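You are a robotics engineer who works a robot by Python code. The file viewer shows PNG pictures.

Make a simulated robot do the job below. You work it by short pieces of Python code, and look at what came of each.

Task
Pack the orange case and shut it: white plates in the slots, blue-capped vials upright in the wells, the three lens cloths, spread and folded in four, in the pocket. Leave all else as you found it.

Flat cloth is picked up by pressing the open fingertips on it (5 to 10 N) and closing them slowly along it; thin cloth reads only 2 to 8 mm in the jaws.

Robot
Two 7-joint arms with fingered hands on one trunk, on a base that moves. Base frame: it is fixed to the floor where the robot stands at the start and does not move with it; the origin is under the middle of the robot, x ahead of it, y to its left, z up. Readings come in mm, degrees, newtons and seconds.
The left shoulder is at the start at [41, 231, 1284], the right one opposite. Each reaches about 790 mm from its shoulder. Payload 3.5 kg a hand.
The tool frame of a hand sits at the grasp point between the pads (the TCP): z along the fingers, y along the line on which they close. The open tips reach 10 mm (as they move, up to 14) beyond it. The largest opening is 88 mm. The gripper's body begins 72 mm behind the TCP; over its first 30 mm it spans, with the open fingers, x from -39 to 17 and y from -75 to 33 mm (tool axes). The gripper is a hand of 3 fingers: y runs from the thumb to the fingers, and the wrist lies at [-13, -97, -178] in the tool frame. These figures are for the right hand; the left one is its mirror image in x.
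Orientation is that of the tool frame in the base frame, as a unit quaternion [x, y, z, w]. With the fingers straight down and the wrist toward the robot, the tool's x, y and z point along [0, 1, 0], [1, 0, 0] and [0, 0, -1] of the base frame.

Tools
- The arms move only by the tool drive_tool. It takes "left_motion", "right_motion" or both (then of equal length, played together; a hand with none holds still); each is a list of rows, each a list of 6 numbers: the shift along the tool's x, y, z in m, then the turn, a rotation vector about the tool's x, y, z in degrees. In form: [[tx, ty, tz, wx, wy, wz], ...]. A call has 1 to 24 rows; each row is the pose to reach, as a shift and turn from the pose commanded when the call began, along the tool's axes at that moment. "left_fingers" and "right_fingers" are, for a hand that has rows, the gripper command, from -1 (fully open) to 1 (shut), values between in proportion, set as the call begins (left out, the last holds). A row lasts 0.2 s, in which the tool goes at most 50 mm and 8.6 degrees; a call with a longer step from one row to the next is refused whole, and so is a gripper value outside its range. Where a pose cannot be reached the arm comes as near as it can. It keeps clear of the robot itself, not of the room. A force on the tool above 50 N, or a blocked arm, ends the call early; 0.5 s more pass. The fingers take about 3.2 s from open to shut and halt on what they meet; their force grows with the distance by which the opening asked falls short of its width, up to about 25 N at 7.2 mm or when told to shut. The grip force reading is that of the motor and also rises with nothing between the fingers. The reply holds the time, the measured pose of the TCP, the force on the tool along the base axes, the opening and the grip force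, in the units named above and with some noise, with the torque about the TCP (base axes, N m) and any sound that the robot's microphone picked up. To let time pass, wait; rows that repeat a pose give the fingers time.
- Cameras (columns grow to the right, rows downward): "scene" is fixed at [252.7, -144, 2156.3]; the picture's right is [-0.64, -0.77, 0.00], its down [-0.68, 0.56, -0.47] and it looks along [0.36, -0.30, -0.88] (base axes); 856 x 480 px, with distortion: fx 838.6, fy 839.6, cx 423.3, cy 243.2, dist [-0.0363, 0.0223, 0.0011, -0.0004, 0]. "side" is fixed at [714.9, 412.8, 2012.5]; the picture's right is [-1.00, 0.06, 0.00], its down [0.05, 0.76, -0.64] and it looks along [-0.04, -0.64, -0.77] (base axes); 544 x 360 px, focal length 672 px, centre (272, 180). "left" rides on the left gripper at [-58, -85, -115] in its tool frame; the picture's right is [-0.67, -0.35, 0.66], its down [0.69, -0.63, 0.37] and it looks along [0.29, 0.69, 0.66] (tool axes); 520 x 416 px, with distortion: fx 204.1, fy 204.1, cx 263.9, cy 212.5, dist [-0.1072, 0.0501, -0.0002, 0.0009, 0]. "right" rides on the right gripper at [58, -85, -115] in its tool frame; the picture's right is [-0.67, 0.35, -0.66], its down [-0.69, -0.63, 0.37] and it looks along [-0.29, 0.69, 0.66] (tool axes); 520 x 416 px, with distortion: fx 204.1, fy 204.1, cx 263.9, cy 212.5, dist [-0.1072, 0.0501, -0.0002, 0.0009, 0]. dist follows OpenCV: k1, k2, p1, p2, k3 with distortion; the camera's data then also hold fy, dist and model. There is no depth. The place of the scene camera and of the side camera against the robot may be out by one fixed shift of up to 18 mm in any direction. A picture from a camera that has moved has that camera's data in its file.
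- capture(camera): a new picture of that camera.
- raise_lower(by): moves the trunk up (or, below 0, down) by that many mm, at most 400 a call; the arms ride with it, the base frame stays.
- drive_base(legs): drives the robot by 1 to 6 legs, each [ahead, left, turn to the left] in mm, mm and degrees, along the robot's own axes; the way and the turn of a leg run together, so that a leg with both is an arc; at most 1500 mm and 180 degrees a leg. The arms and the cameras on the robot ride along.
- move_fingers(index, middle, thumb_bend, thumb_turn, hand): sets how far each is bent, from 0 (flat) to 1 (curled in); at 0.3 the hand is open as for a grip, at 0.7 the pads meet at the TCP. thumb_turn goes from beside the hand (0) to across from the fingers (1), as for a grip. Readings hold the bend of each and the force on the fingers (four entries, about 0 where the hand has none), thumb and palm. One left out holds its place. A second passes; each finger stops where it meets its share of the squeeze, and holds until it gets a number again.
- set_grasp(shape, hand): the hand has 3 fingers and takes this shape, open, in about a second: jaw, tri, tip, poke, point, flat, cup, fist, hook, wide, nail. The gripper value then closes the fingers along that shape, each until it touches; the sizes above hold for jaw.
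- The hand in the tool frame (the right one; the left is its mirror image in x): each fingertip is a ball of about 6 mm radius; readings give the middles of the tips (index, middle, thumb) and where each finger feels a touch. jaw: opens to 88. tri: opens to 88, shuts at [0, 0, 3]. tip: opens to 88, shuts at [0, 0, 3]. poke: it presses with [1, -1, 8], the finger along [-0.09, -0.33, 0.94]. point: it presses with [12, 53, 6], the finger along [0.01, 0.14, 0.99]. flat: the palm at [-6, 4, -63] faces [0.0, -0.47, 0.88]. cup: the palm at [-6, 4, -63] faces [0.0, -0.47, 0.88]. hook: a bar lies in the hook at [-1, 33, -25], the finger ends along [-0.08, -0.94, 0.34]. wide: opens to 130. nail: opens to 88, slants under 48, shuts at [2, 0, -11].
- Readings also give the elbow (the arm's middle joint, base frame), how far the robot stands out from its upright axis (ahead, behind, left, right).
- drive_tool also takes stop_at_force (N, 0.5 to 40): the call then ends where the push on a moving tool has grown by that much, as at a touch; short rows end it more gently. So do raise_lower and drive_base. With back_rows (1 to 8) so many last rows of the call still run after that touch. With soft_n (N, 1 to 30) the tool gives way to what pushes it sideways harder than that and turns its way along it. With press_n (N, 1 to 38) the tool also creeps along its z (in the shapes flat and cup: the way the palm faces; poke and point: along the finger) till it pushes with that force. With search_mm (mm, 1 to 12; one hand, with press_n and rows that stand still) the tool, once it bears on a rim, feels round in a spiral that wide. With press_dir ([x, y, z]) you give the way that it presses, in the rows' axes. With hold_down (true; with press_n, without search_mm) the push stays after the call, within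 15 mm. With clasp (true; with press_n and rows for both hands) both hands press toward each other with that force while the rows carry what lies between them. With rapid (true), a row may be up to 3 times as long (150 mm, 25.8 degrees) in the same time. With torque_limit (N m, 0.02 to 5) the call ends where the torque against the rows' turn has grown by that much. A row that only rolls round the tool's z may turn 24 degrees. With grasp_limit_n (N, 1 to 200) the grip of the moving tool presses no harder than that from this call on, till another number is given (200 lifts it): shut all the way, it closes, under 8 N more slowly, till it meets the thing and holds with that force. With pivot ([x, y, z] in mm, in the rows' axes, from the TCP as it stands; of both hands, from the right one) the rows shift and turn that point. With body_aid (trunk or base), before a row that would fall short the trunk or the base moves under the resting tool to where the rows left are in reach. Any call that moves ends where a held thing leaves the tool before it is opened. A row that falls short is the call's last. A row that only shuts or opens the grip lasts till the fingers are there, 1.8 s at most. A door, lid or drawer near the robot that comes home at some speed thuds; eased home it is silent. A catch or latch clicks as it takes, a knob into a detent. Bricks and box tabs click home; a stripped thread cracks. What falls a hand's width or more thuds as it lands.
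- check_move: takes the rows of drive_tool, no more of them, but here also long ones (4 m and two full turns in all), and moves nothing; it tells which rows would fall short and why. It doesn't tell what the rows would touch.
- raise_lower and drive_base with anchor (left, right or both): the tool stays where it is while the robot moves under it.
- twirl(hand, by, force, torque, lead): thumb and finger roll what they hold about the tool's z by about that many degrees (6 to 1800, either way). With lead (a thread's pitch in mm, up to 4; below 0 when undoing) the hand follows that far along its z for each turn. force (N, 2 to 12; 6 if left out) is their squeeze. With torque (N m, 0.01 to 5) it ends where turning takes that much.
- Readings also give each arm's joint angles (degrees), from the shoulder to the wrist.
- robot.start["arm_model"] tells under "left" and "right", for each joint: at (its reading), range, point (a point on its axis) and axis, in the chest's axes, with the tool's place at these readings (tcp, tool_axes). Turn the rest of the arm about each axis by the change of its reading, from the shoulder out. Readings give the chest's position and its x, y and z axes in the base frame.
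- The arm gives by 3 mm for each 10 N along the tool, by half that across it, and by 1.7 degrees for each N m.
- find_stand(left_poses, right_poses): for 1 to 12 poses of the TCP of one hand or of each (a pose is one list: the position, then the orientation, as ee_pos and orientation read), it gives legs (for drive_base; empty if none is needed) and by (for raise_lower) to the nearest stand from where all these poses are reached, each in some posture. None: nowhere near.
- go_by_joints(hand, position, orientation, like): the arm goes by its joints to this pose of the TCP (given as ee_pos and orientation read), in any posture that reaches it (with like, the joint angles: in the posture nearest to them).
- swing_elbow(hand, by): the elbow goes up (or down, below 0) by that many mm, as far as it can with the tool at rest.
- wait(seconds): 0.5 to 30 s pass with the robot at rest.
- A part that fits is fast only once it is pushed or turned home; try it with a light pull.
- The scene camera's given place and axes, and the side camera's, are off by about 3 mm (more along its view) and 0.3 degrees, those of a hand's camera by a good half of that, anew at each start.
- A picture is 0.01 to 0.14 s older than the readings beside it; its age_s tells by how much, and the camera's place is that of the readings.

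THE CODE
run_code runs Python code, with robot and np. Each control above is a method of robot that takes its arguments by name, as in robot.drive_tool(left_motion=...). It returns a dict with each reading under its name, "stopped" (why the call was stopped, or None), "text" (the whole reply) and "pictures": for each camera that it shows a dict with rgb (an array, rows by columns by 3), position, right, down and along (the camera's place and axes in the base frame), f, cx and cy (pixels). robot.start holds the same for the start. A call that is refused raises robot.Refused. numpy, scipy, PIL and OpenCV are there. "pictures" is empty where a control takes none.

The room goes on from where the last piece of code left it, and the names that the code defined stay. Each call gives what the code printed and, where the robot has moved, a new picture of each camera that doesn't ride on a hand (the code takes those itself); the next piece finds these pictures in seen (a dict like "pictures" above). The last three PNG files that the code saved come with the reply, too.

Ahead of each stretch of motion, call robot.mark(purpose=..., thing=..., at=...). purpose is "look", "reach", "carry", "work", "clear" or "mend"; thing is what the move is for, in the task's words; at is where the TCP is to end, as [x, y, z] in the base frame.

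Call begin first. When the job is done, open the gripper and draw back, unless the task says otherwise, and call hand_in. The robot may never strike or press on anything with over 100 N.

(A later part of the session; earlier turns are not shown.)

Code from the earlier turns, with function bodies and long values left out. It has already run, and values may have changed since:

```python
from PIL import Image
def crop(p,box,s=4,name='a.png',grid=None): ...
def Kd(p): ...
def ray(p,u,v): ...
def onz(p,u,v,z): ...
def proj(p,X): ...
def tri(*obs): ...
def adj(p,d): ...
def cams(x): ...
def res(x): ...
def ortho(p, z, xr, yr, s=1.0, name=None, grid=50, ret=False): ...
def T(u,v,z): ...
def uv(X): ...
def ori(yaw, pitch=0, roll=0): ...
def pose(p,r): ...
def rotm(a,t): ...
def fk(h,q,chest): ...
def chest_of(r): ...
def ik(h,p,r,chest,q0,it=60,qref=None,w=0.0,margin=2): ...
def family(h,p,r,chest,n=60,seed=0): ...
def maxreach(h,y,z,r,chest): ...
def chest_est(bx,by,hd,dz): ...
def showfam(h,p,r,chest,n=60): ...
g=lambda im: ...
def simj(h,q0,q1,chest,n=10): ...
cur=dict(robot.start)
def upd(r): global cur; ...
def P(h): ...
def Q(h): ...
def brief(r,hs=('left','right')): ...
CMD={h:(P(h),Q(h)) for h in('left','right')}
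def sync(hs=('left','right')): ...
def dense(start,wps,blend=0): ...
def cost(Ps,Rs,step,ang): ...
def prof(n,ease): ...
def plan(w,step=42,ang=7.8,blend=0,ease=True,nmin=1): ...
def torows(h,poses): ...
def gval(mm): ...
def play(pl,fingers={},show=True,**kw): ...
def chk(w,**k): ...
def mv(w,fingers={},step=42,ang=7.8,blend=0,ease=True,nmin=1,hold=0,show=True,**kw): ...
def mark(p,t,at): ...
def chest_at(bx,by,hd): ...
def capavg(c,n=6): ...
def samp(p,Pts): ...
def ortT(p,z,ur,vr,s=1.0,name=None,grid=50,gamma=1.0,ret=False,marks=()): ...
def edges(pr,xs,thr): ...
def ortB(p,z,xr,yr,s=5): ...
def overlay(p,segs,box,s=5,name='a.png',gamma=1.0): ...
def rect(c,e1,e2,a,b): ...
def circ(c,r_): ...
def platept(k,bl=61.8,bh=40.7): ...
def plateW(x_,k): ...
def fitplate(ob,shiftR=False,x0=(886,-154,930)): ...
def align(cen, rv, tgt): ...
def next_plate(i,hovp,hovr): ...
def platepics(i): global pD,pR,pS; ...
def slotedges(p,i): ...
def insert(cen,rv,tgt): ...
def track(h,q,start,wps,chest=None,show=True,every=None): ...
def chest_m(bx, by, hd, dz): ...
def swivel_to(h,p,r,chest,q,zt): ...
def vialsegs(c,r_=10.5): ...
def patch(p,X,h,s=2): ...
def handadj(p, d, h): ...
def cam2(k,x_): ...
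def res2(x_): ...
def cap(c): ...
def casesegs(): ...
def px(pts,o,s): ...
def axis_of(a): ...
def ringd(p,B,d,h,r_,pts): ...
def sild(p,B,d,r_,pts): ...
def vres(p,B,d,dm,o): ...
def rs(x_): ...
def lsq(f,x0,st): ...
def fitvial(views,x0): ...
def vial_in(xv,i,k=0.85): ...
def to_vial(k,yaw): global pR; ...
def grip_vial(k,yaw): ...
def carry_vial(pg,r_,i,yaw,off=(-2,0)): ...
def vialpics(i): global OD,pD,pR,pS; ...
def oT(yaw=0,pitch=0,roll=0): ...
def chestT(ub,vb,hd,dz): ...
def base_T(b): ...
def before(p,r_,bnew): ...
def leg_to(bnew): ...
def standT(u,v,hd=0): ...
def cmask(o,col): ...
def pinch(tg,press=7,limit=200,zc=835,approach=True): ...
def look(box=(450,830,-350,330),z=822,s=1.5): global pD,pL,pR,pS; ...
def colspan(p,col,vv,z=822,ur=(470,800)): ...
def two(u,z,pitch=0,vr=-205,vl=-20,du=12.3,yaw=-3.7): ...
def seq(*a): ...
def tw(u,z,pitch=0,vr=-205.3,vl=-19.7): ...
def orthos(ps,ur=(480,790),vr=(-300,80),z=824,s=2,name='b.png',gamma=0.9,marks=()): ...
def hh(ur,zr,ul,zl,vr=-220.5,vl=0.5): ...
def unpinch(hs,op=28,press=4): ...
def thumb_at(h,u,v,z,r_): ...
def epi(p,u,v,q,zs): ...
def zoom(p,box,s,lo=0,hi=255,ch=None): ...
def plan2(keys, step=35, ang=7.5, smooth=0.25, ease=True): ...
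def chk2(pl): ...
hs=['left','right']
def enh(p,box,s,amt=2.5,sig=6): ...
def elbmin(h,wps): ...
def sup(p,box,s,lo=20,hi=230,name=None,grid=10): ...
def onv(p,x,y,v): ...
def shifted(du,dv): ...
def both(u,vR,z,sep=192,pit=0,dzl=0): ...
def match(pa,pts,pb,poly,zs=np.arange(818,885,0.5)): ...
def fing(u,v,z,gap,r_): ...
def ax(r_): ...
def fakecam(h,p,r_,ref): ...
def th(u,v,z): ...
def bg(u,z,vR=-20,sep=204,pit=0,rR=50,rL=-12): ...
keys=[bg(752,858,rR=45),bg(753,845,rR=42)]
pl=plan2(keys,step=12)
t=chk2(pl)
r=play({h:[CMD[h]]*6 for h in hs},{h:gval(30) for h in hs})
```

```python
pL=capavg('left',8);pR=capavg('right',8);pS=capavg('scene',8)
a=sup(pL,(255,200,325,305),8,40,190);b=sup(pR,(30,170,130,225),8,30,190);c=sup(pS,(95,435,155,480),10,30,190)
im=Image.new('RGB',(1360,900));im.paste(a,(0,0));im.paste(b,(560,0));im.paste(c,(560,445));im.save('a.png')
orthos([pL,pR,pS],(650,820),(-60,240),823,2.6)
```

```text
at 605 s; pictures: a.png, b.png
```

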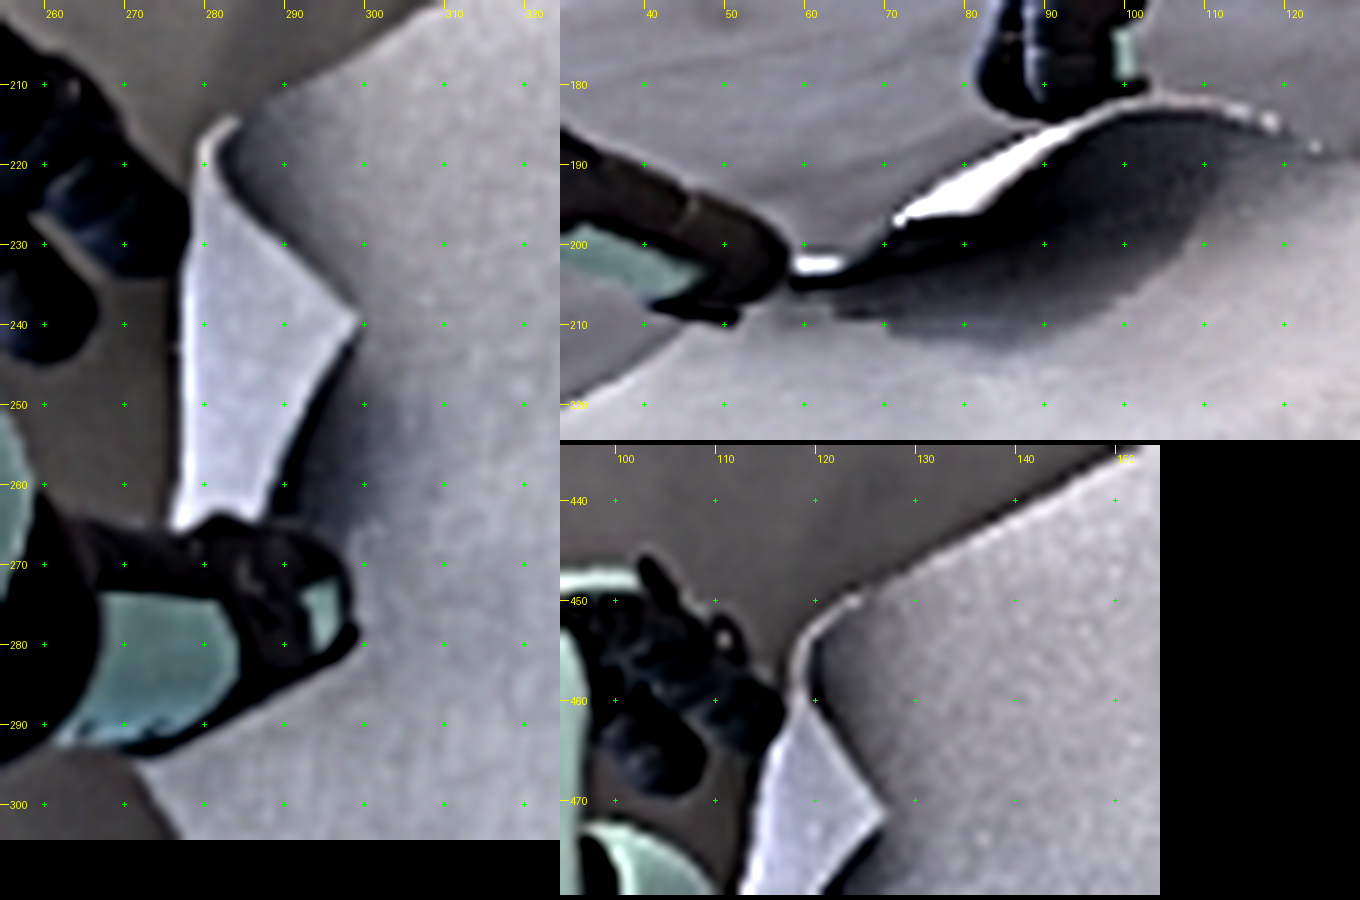

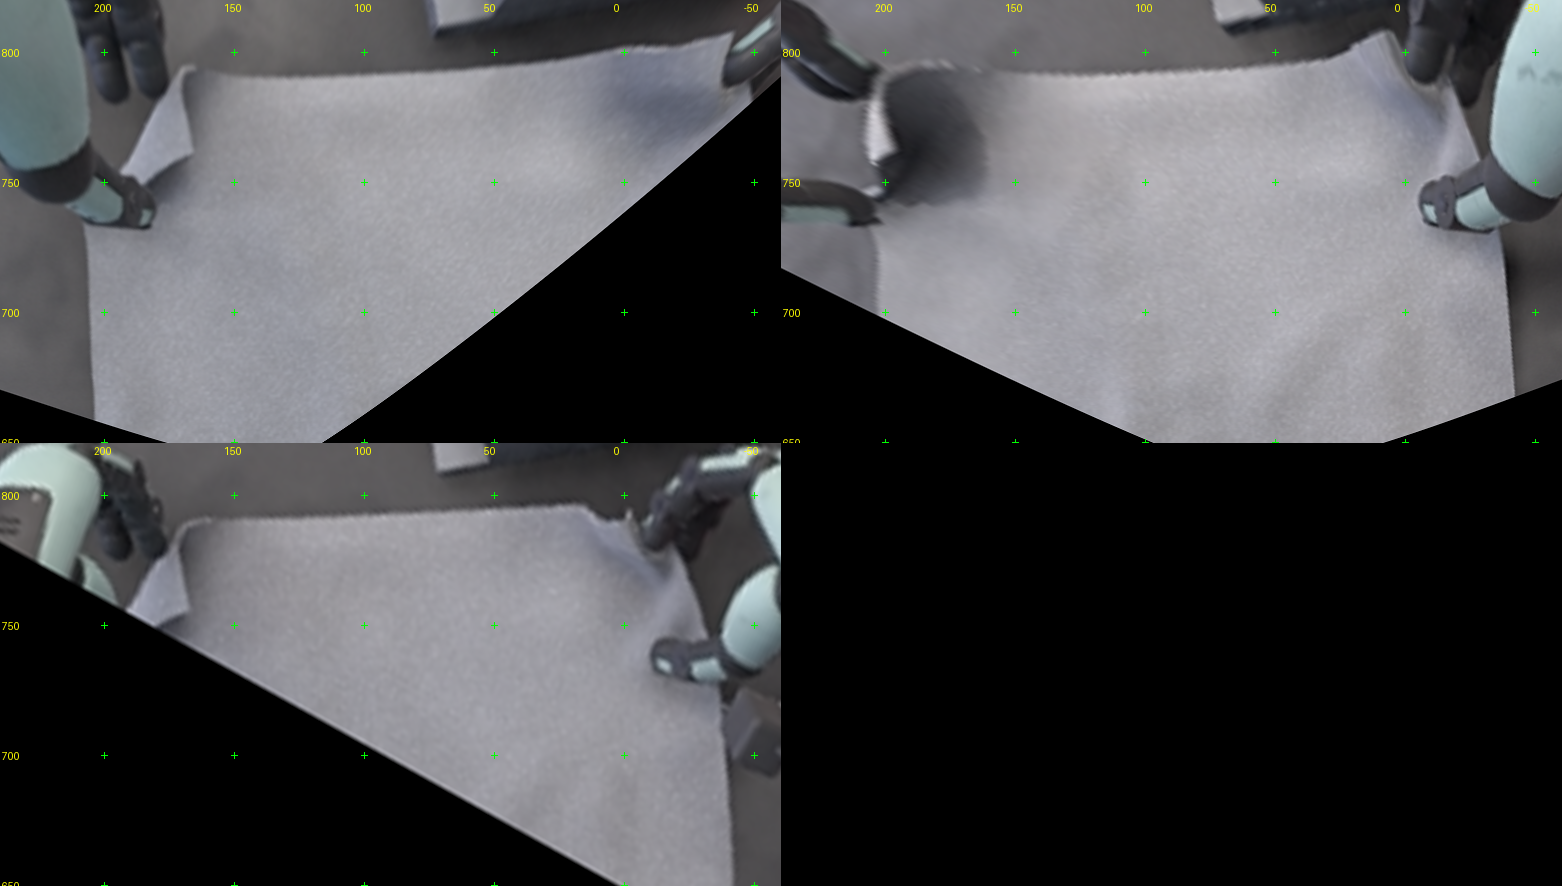

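```python
X,e=tri((pL,299,239.5),(pS,127,471.5),(pR,71,197));print(uv(X),e)
rt=oT(0,20,-12)
hn=np.array([766,182.5]);nn=np.array([0.59,0.81])
def ths(s,z): q=hn+s*nn;return thumb_at('left',q[0],q[1],z-6,rt)
wL=[thumb_at('left',728,168,838,oT(0,10,-12)),ths(-36,831.5),ths(-20,831.5),ths(-11,838),ths(-1,843),ths(10,841),ths(17,832),ths(18,828.5)]
print([uv(a[0]) for a in wL]);print(chk({'left':wL},blend=3))
```

```text
[745.2 163.2 847.5] [0.8, 2.1, 2.5]
[array([748.9, 169.7, 849.3]), array([764.3, 155.8, 840.2]), array([773.8, 168.8, 840.2]), array([779.1, 176.1, 846.7]), array([785. , 184.2, 851.7]), array([791.5, 193.1, 849.7]), array([795.6, 198.7, 840.7]), array([796.2, 199.5, 837.2])]
every row is in reach
at 605 s; pictures: scene, side
```

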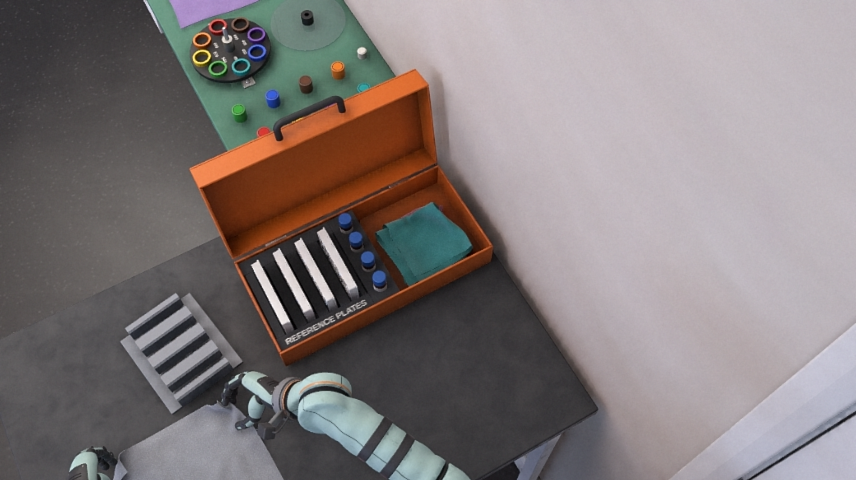

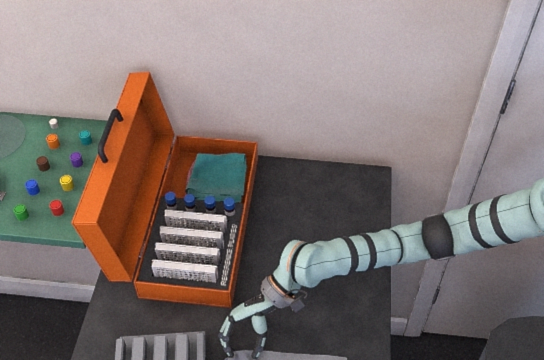

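```python
hn=np.array([763,181.])
wL=[thumb_at('left',721,168,838,oT(0,10,-12)),ths(-46,839),ths(-30,840),ths(-15,847),ths(0,850),ths(14,845),ths(23,835),ths(24,829.5)]
rR=oT(0,0,42)
wR=[(T(757,-45,850),rR),(T(757,-55,862),oT(0,0,35)),(T(750,-58,880),oT(0,0,25))]
w={'left':wL,'right':wR}
t=chk(w,blend=3);print(t)
mark('work','grey lens cloth',wL[-1][0])
if t.startswith('every row'): r=mv(w,step=10,blend=3)
pL1=capavg('left',3)
mark('clear','grey lens cloth',T(780,200,885))
r=mv({'left':[(CMD['left'][0]+[0,0,22],rt),(T(775,200,885),oT(0,8,-6))]},step=18,blend=6)
look()
orthos([pL1,pL,pR,pS],(620,830),(-60,240),823,2.4)
```

```text
every row is in reach
t=608.2 stopped=None
 left [820.6, 61.6, 838.7] uv=[797.4 203.2 838.7] yaw,roll,pitch=[-10.1 -12.   20.1] F=[3.6, 1.5, -0.9] gap=29.2 gf=0.1 ff=[0.0, 0.1, 0.0, 0.0, 0.1, 0.0]
    q=[41.8, 28.9, -27.3, 81.5, 27.2, -54.7, 61.6] elbow_uv=[389. 376. 946.]
 right [729.9, -187.3, 879.7] uv=[751.3 -57.7 879.7] yaw,roll,pitch=[-10.1  25.3  -0. ] F=[-0.5, 2.1, -0.9] gap=31.6 gf=0.0 ff=[0.0, 0.0, 0.0, 0.0, 0.0, 0.0]
    q=[47.1, 24.1, -22.4, 85.7, 57.2, -79.5, 65.9] elbow_uv=[ 414. -286.  957.]
  * left joints allow a turn about the tool's z of: [30.0, -110.0]
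  * right joints allow a turn about the tool's z of: [100.0, -90.0]
t=609.6 stopped=None
 left [798.2, 62.3, 886.2] uv=[775.3 200.  886.2] yaw,roll,pitch=[-9.9 -5.8  8. ] F=[1.4, 0.5, -2.5] gap=29.2 gf=0.1 ff=[0.1, 0.1, 0.0, 0.0, 0.0, 0.0]
    q=[49.1, 31.6, -27.3, 87.0, 47.4, -81.8, 63.7] elbow_uv=[417. 380. 978.]
  * left joints allow a turn about the tool's z of: [100.0, -100.0]
at 610 s; pictures: scene, side, a.png, b.png
```

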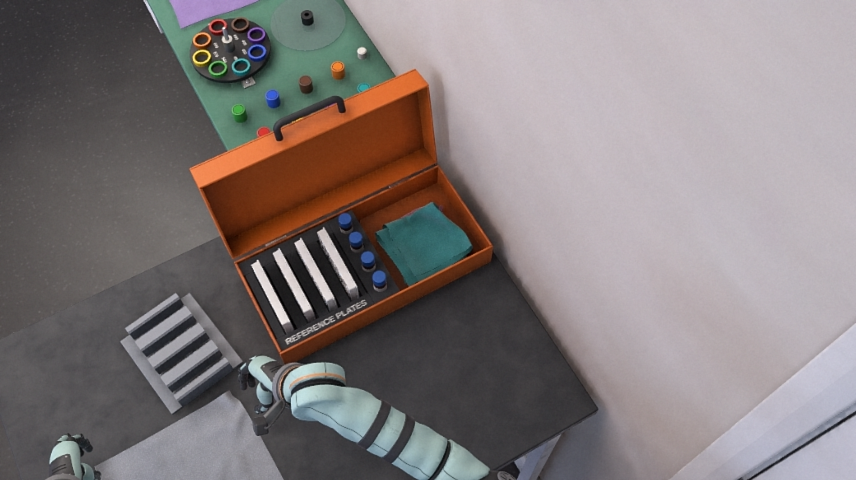

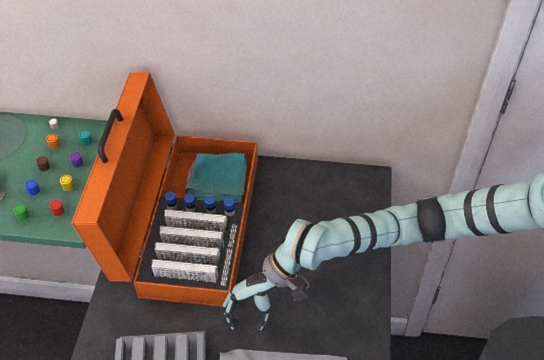

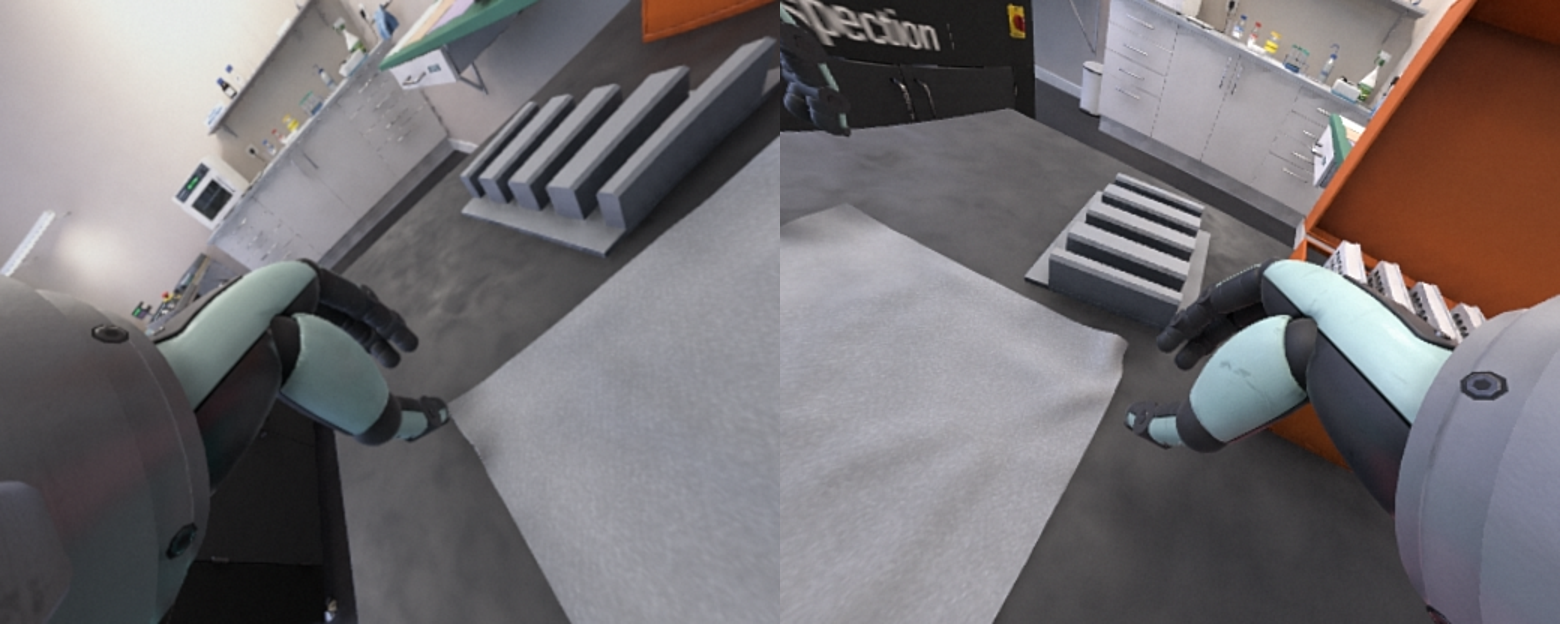

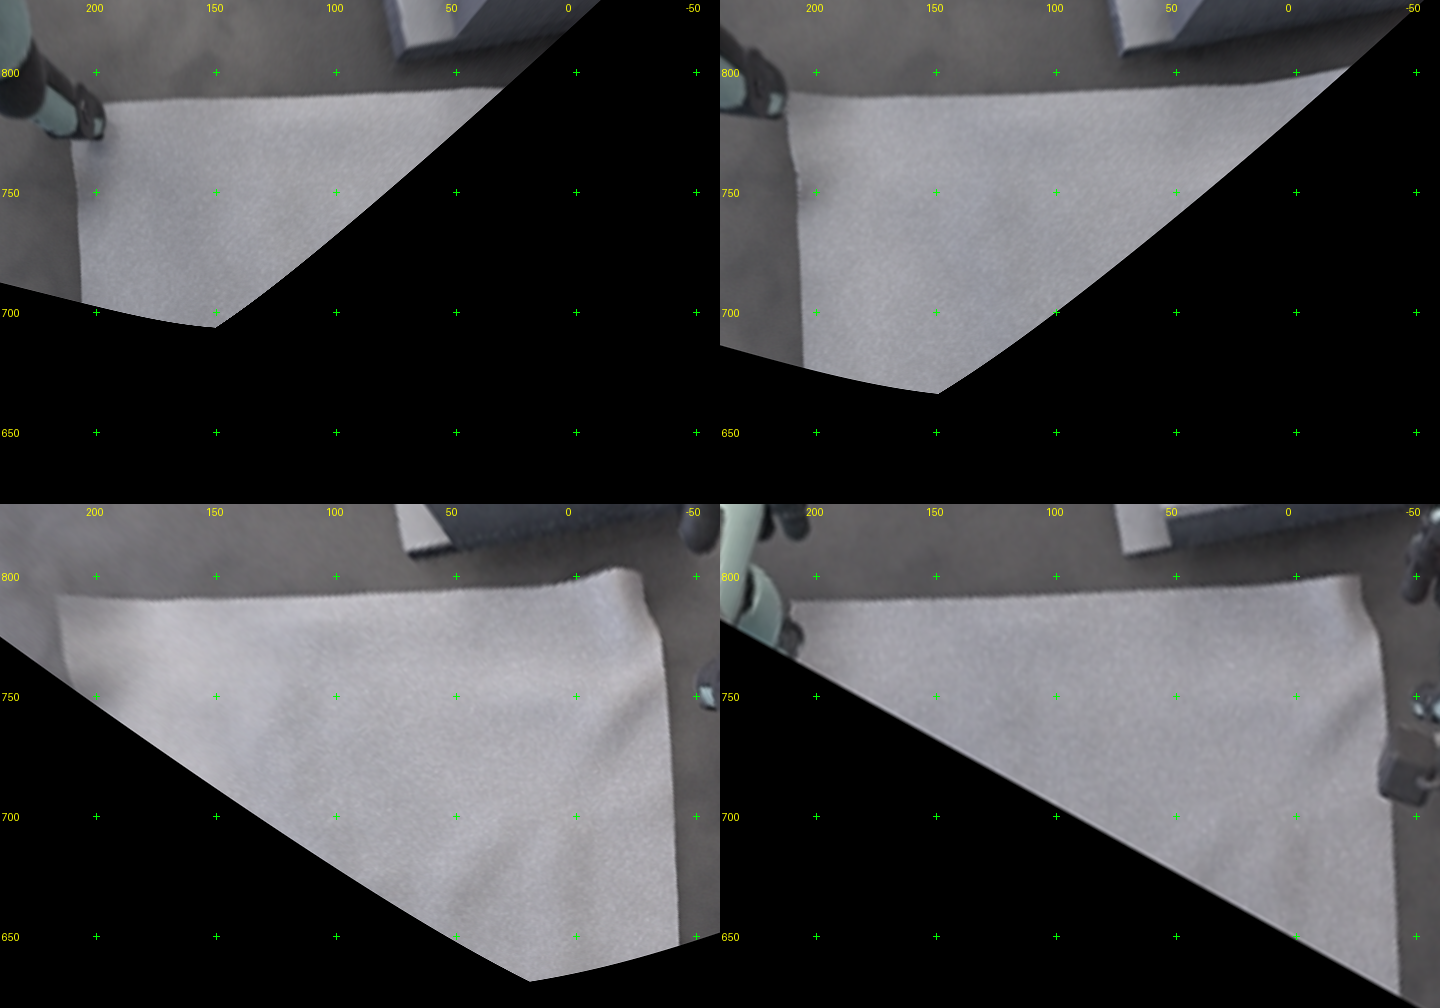

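```python
keys=[{'right':(T(672,-17,892),oT(0,-22,0)),'left':(T(668,179,892),oT(0,-22,0))}]
pl=plan2(keys,step=30);t=chk2(pl);print(t,elbmin('right',[k['right'] for k in keys]))
mark('reach','grey lens cloth',T(670,-17,835))
if t.startswith('every row'): r=play(pl,{h:gval(35) for h in hs})
look()
orthos([pL,pR],(490,820),(-80,240),822,2.4)
```

```text
every row is in reach sep [251, 238, 224, 212, 201, 196] -285.4
t=611.9 stopped=None
 right [660.5, -133.3, 891.8] uv=[673.6 -16.6 891.8] yaw,roll,pitch=[-10.    0.2 -22. ] F=[1.9, -0.9, 1.2] gap=34.8 gf=0.1 ff=[0.0, 0.1, 0.1, 0.0, 0.0, 0.0]
    q=[60.9, 16.8, -32.6, 82.1, 81.0, -130.3, 94.3] elbow_uv=[ 459. -227.  999.]
 left [689.3, 59.3, 892.0] uv=[668.5 178.1 892. ] yaw,roll,pitch=[ -9.9  -0.3 -21.9] F=[3.3, -0.7, -1.2] gap=34.8 gf=0.1 ff=[0.1, 0.0, 0.0, 0.0, 0.0, 0.0]
    q=[54.2, 30.1, -28.7, 91.4, 87.1, -129.4, 88.3] elbow_uv=[436. 365. 995.]
  * left joints allow a turn about the tool's z of: [110.0, -90.0]
  * right joints allow a turn about the tool's z of: [80.0, -100.0]
at 612 s; pictures: scene, side, a.png, b.png
```

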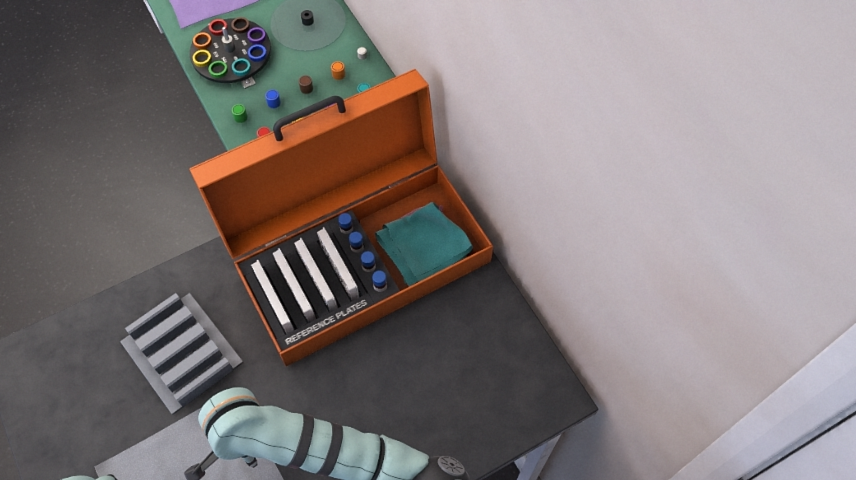

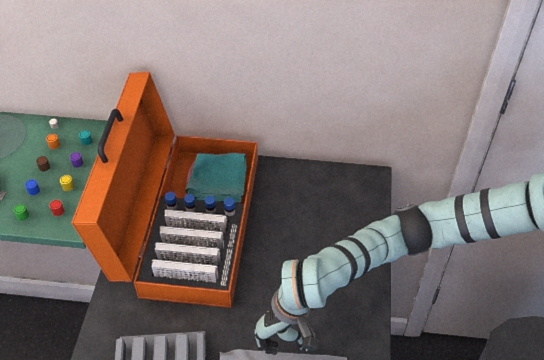

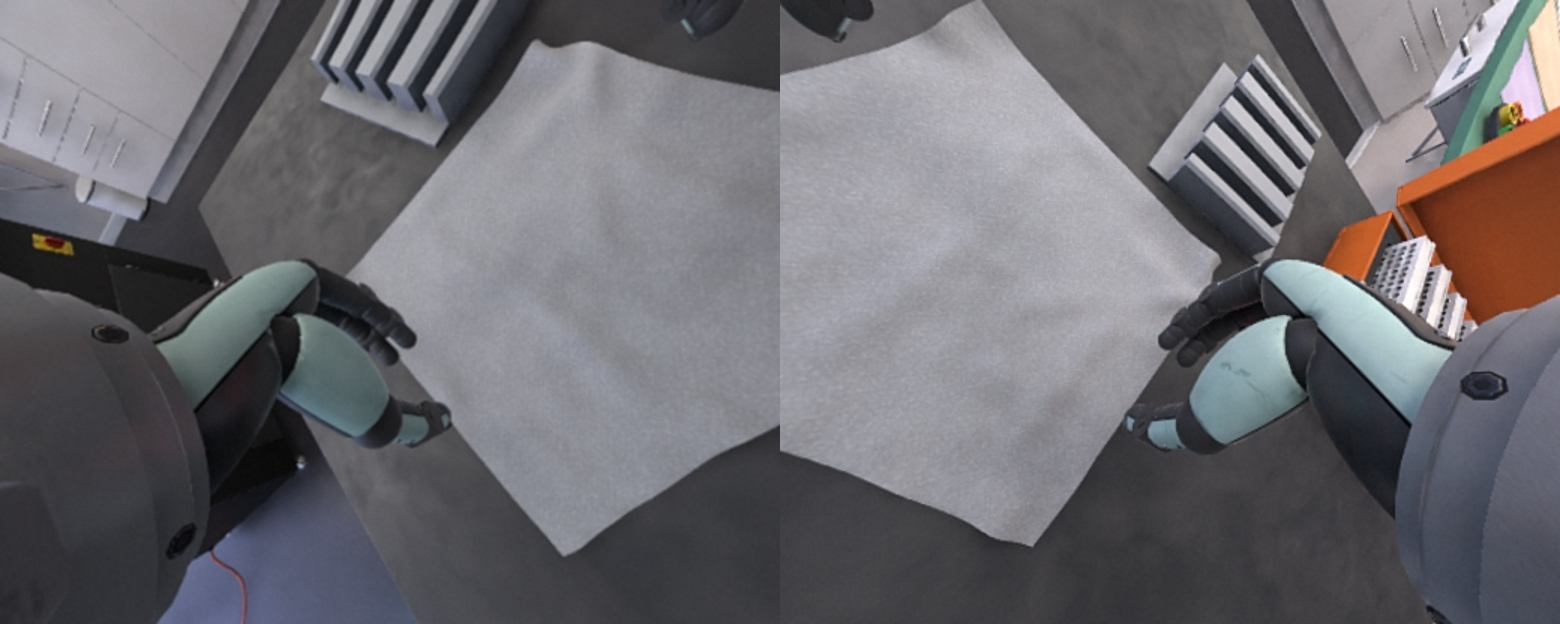

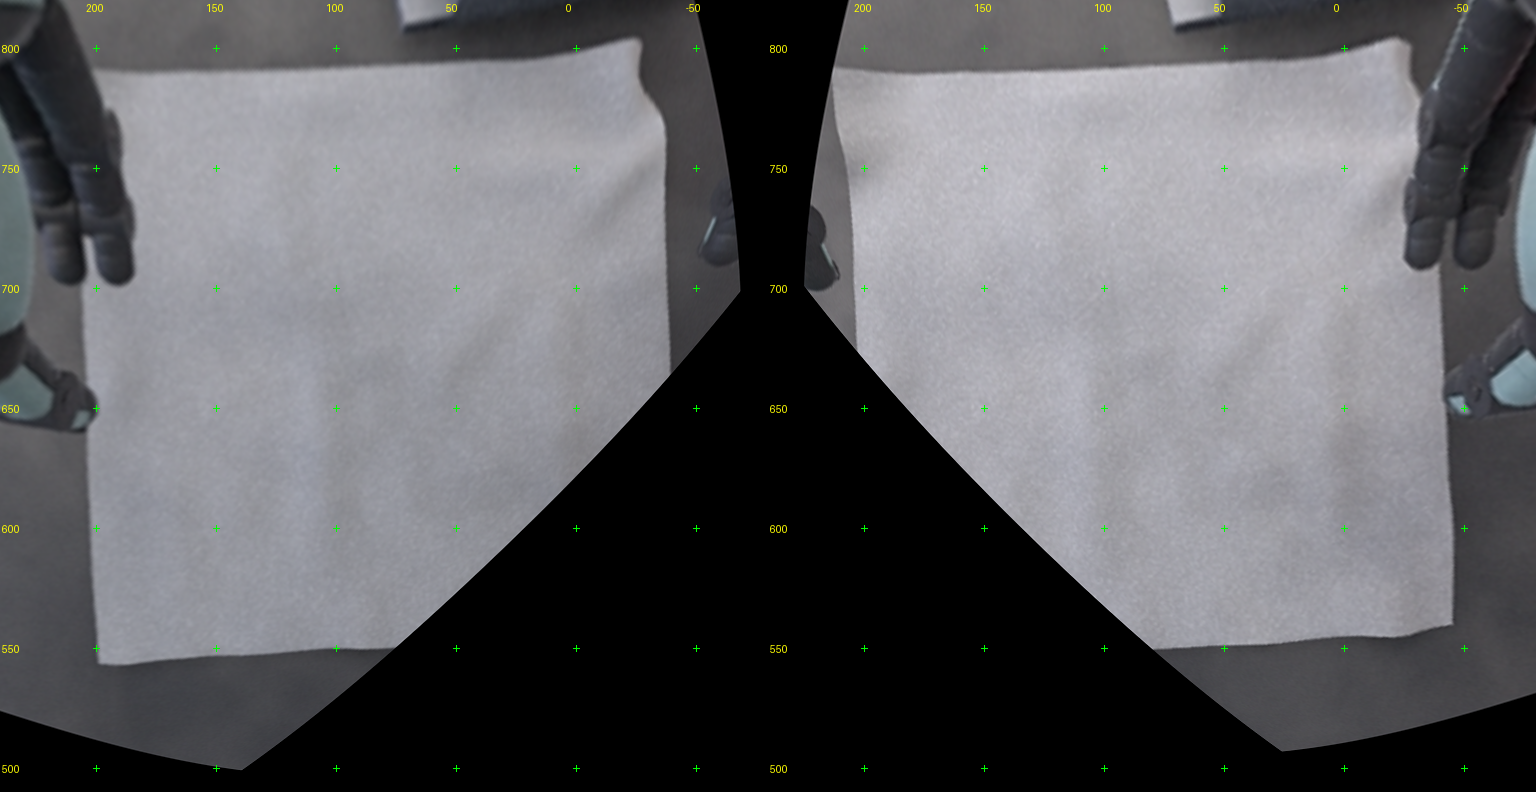

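```python
r3=oT(2.5);sync(hs)
tg={'right':(T(676.5,-13,835),r3),'left':(T(667.5,178,835),r3)}
keys=[{h:(tg[h][0]+[0,0,20],r3) for h in hs},tg]
r=play(plan2(keys,step=22,smooth=0.15),show=False)
r=pinch(tg,press=8,limit=15,approach=False)
mark('work','grey lens cloth',T(672,-13,868))
if min(r['left_grip_force'],r['right_grip_force'])>10:
    r=mv({'right':[(T(676,-12,868),r3)],'left':[(T(668,177,868),r3)]},step=14)
look()
orthos([pL,pR],(520,820),(-80,240),822,2.4)
```

```text
t=614.8 stopped=None
 right [662.8, -129.9, 829.3] uv=[675.3 -12.8 829.3] yaw,roll,pitch=[-7.7  0.2 -0. ] F=[-0.1, 0.6, 6.7] gap=35.6 gf=0.0 ff=[0.0, 0.0, 0.0, 0.0, 0.0, 0.1]
    q=[49.0, 21.0, -43.7, 94.2, 45.9, -101.5, 85.9] elbow_uv=[ 418. -261.  952.]
 left [687.6, 59.8, 830.3] uv=[666.8 178.3 830.3] yaw,roll,pitch=[-7.5  0.3  0.4] F=[4.5, -2.8, 8.6] gap=35.2 gf=0.1 ff=[0.1, 0.1, 0.1, 0.1, 0.0, 0.0]
    q=[39.4, 31.6, -34.9, 104.2, 47.8, -101.4, 81.7] elbow_uv=[375. 389. 942.]
  * left_mean force: [4.35, -1.66, 5.78]
  * right_mean force: [-0.63, 1.06, 3.59]
  * left joints allow a turn about the tool's z of: [290.0, -90.0]
  * right joints allow a turn about the tool's z of: [70.0, -130.0]
{'right': [[5.5, 23.2, 3.3], [-9.2, 22.8, 3.0], [-0.1, -24.4, 1.6]], 'left': [[-4.5, 24.3, 2.7], [8.8, 23.3, 3.2], [0.1, -23.7, 2.1]]}
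t=618.7 stopped=None
 right [662.9, -129.3, 829.5] uv=[675.3 -12.2 829.5] yaw,roll,pitch=[-7.7  0.1 -0.1] F=[-0.7, 0.8, 7.9] gap=0.0 gf=15.0 ff=[0.0, 0.0, 0.0, 0.1, 0.0, 0.0]
    q=[49.0, 20.8, -43.6, 94.0, 45.9, -101.5, 85.8] elbow_uv=[ 418. -260.  952.]
 left [687.0, 59.0, 831.0] uv=[666.3 177.4 831. ] yaw,roll,pitch=[-7.5  0.1  0.2] F=[1.3, -1.7, 8.0] gap=0.0 gf=15.2 ff=[0.0, 0.0, 0.1, 0.0, 0.0, 0.1]
    q=[39.5, 31.5, -34.8, 104.1, 48.2, -101.7, 81.7] elbow_uv=[376. 388. 942.]
  * left_mean force: [1.23, -1.46, 8.28]
  * right_mean force: [-0.72, 0.76, 7.59]
  * left joints allow a turn about the tool's z of: [290.0, -90.0]
  * right joints allow a turn about the tool's z of: [70.0, -130.0]
{'right': [[4.3, 1.2, 2.5], [-10.2, 1.3, 3.6], [-2.4, -7.5, 3.2]], 'left': [[-6.0, 2.8, 4.2], [11.0, 0.1, 3.2], [0.2, -7.0, 3.4]]}
t=620.0 stopped=None
 right [664.3, -130.1, 864.5] uv=[676.8 -12.8 864.5] yaw,roll,pitch=[-7.2 -0.2  0.1] F=[-0.9, 0.7, -1.1] gap=0.0 gf=15.2 ff=[0.0, 0.0, 0.1, 0.0, 0.1, 0.0]
    q=[50.7, 20.6, -40.4, 97.6, 50.6, -109.0, 86.9] elbow_uv=[ 425. -258.  959.]
 left [689.6, 59.1, 864.8] uv=[668.9 177.9 864.8] yaw,roll,pitch=[-7.5  0.3 -0. ] F=[2.6, 1.2, -1.2] gap=0.0 gf=15.3 ff=[0.0, 0.0, 0.0, 0.1, 0.0, 0.1]
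    q=[41.7, 31.3, -31.8, 107.0, 53.8, -109.5, 83.8] elbow_uv=[387. 386. 950.]
  * left joints allow a turn about the tool's z of: [300.0, -80.0]
  * right joints allow a turn about the tool's z of: [70.0, -140.0]
at 621 s; pictures: scene, side, a.png, b.png
```

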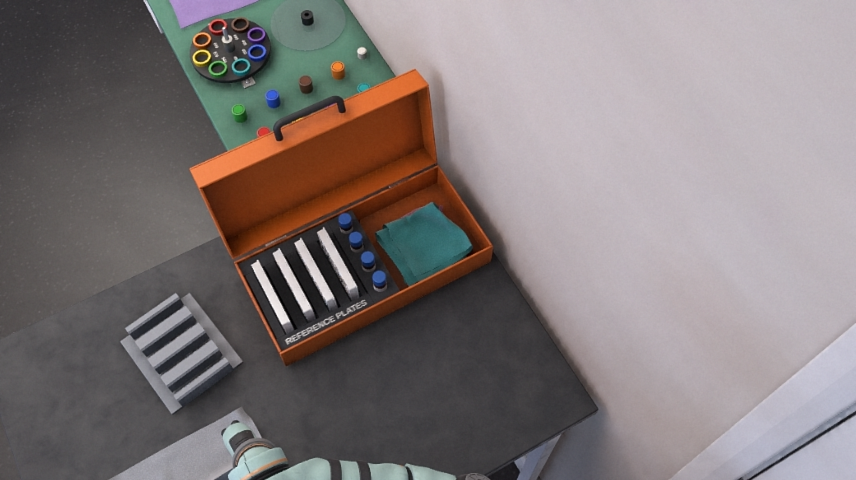

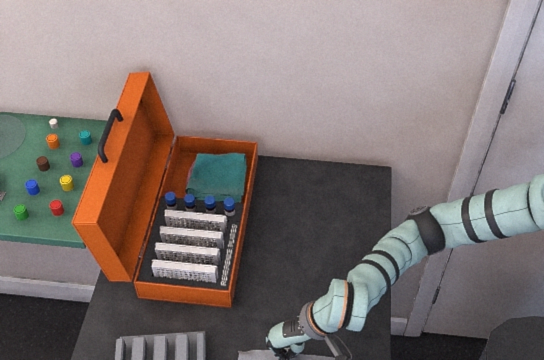

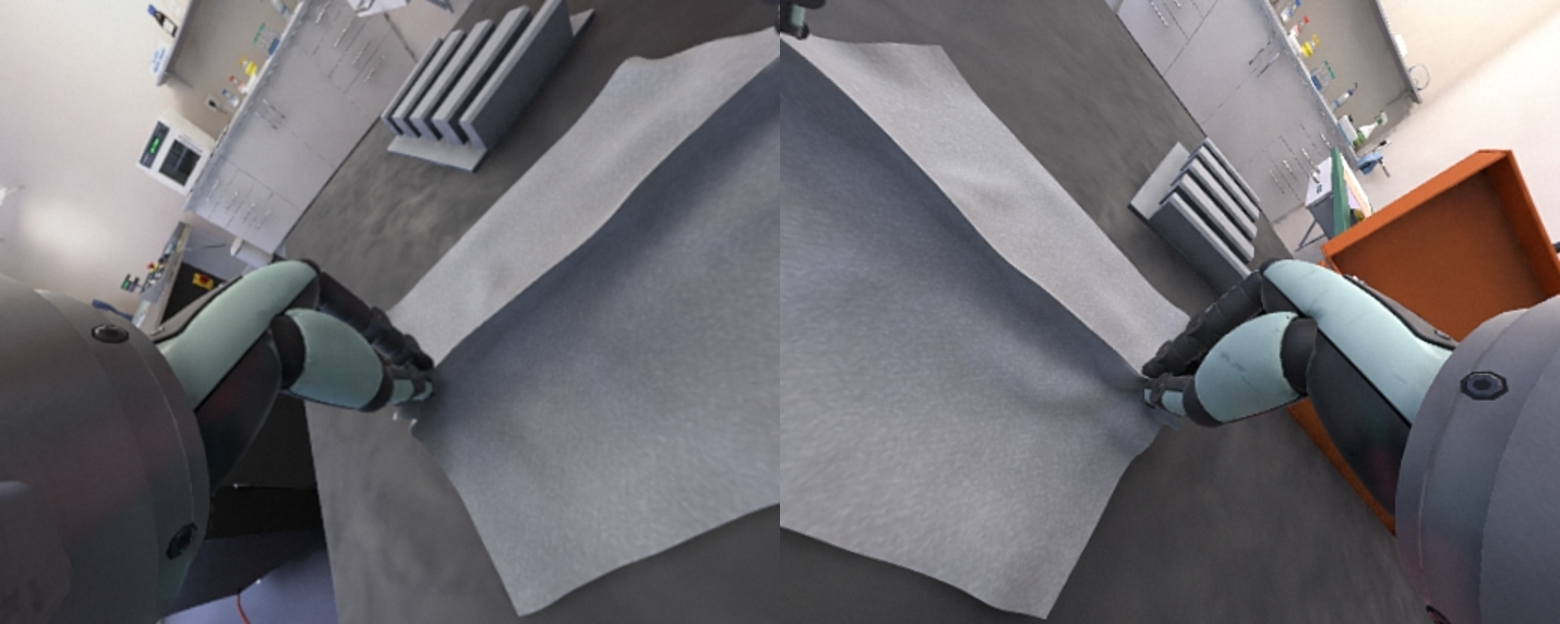

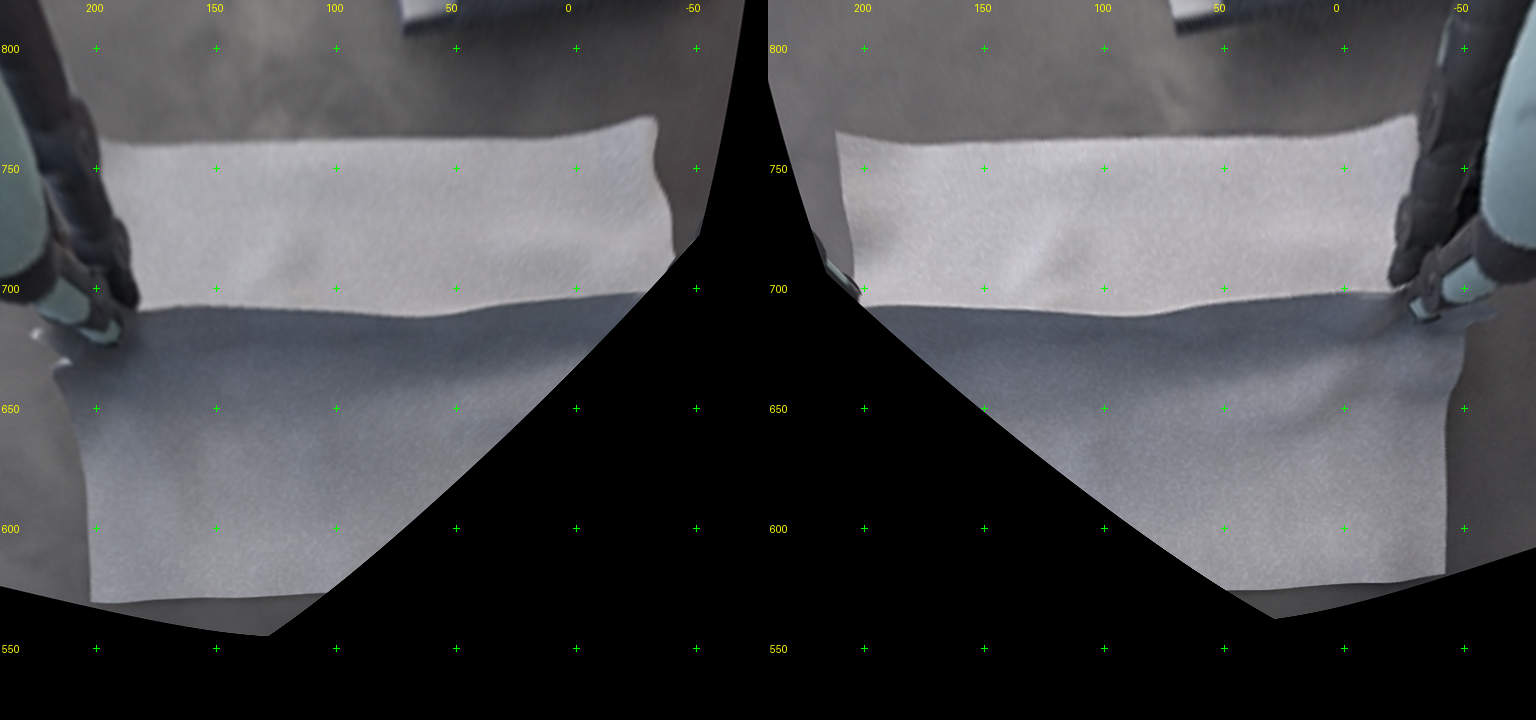

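```python
import inspect
brief(cur,hs)
look()
```

```text
t=620.0 stopped=None
 left [689.6, 59.1, 864.8] uv=[668.9 177.9 864.8] yaw,roll,pitch=[-7.5  0.3 -0. ] F=[2.6, 1.2, -1.2] gap=0.0 gf=15.3 ff=[0.0, 0.0, 0.0, 0.1, 0.0, 0.1]
    q=[41.7, 31.3, -31.8, 107.0, 53.8, -109.5, 83.8] elbow_uv=[387. 386. 950.]
 right [664.3, -130.1, 864.5] uv=[676.8 -12.8 864.5] yaw,roll,pitch=[-7.2 -0.2  0.1] F=[-0.9, 0.7, -1.1] gap=0.0 gf=15.2 ff=[0.0, 0.0, 0.1, 0.0, 0.1, 0.0]
    q=[50.7, 20.6, -40.4, 97.6, 50.6, -109.0, 86.9] elbow_uv=[ 425. -258.  959.]
  * left joints allow a turn about the tool's z of: [300.0, -80.0]
  * left_mean force: [1.23, -1.46, 8.28]
  * right_mean force: [-0.72, 0.76, 7.59]
  * right joints allow a turn about the tool's z of: [70.0, -140.0]
  * right_touch: [[4.5, 9.1, 4.1], [-7.3, 8.7, 3.3], [0.0, -10.9, 3.3]]
  * stopped in row 12 (right hand): the force on the tool changed by as much as was asked; the commanded pose now lies on the row's line, as far along as the tool got
  * stopped in row 11 (right hand): the force on the tool changed by as much as was asked; the commanded pose now lies on the row's line, as far along as the tool got
  * left_touch: [None, None, [-4.7, -20.3, 10.3]]
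  * right_still pressing with: 8
  * stopped in row 4 (left hand): the held thing left the tool; the commanded pose is now the measured one
at 625 s; pictures: a.png
```

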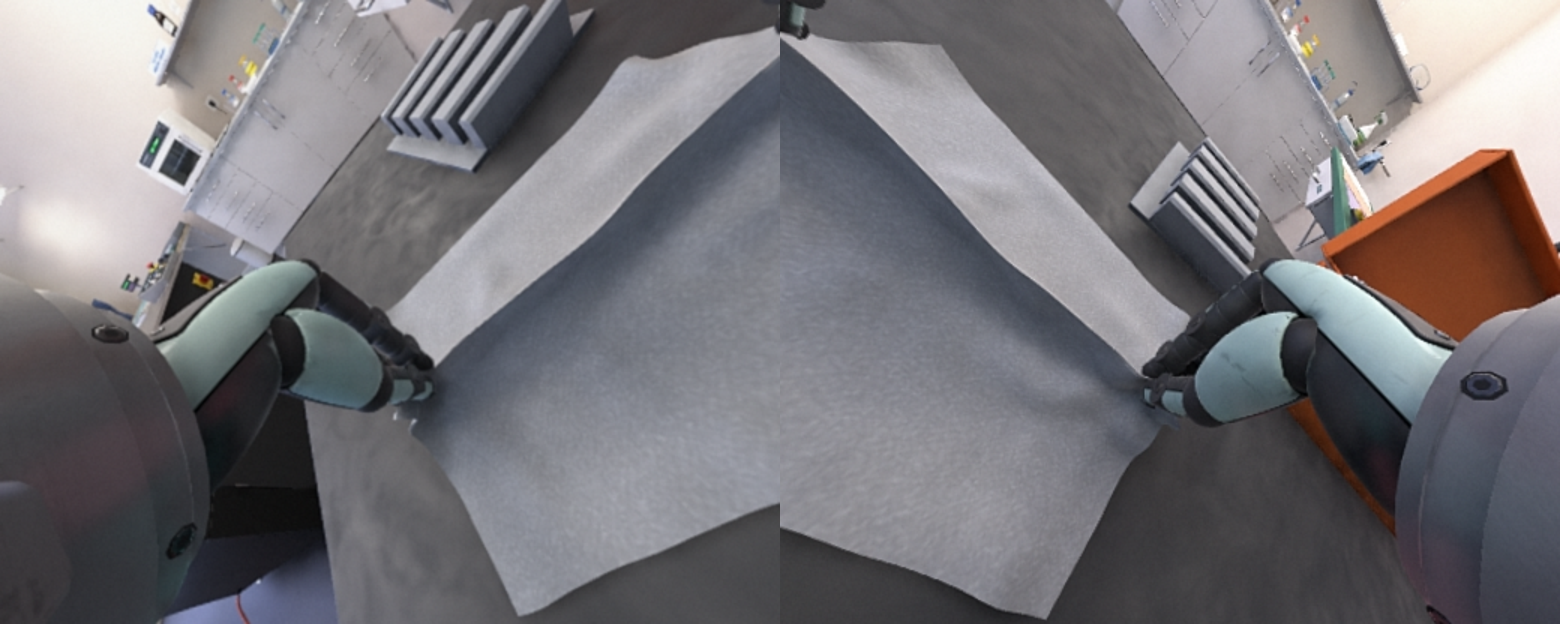

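```python
sync(hs)
keys=[both(672,-13,915,sep=191),both(665,-15,962,sep=191),both(595,-30,962,sep=191)]
pl=plan2(keys,step=26)
c_=chk2(pl);print(c_)
if c_.startswith('every row'):
    mark('work','grey lens cloth',T(595,-30,962))
    r=play(pl,show=False)
    print(r['stopped'],[ (uv(P(h)),r[h+'_grip_force']) for h in hs])
    look()
```

```text
every row is in reach sep [190, 190, 190, 190, 191, 190, 190, 191]
None [(array([595.1, 161.6, 962.2]), 14.3), (array([595.2, -29.9, 961.7]), 14.7)]
at 631 s; pictures: scene, side, a.png
```

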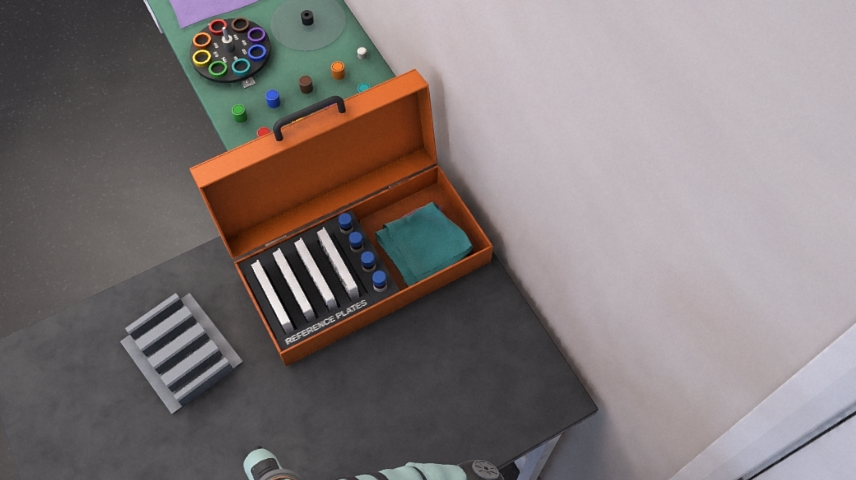

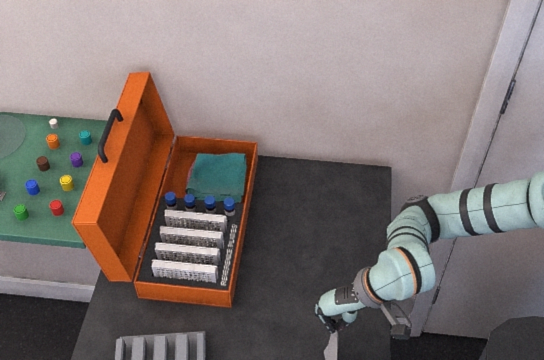

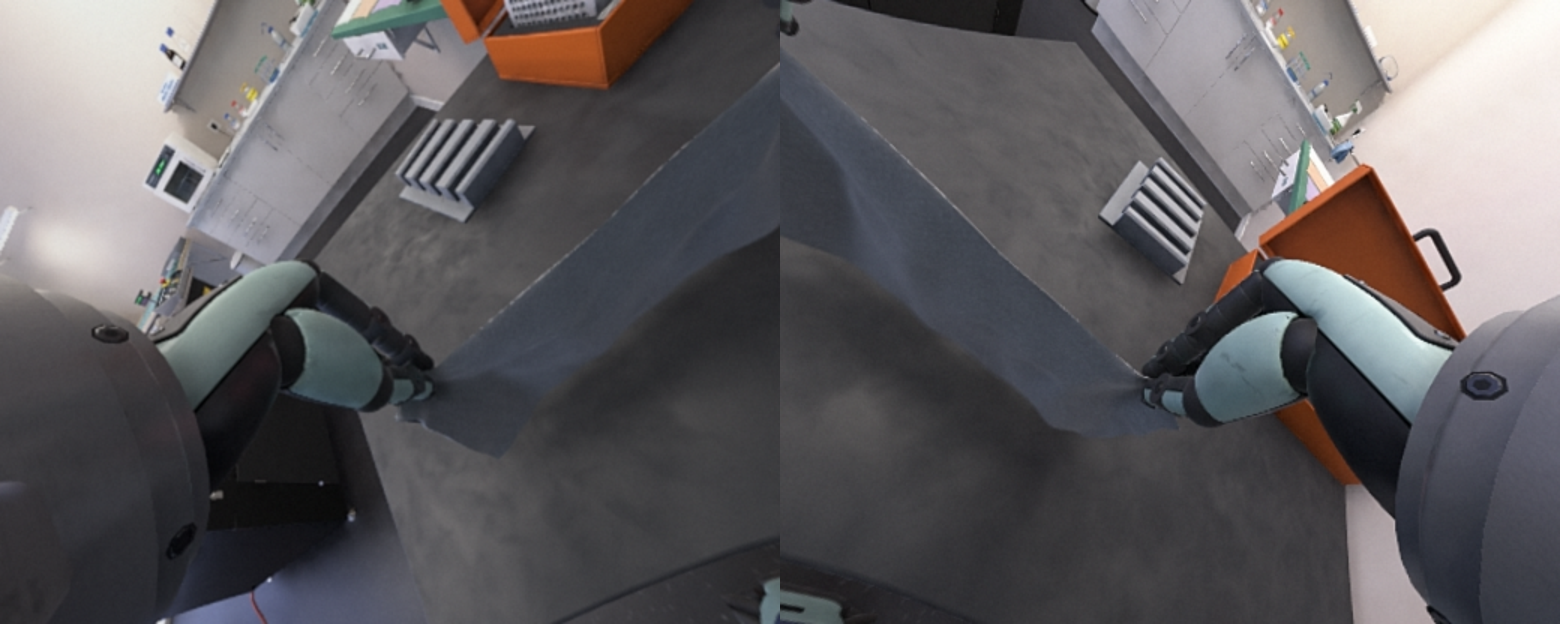

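```python
keys=[both(600,-30,941,sep=191),both(650,-30,917,sep=191),both(705,-30,882,sep=191),both(742,-30,852,sep=191),both(746,-30,841,sep=191)]
pl=plan2(keys,step=17)
c_=chk2(pl);print(c_)
if c_.startswith('every row'):
    mark('work','grey lens cloth',T(746,-30,841))
    r=play(pl,show=False)
    print(r['stopped'],[ (uv(P(h)),r[h+'_grip_force']) for h in hs])
    look()
    orthos([pL,pR],ur=(560,800),vr=(-90,230),z=824,s=2)
```

```text
every row is in reach sep [191, 190, 191, 191, 191, 190, 191, 191, 191, 191, 190, 191, 191, 191]
None [(array([745.6, 161.6, 840.4]), 15.1), (array([745.7, -30.2, 840.4]), 14.7)]
at 636 s; pictures: scene, side, a.png, b.png
```

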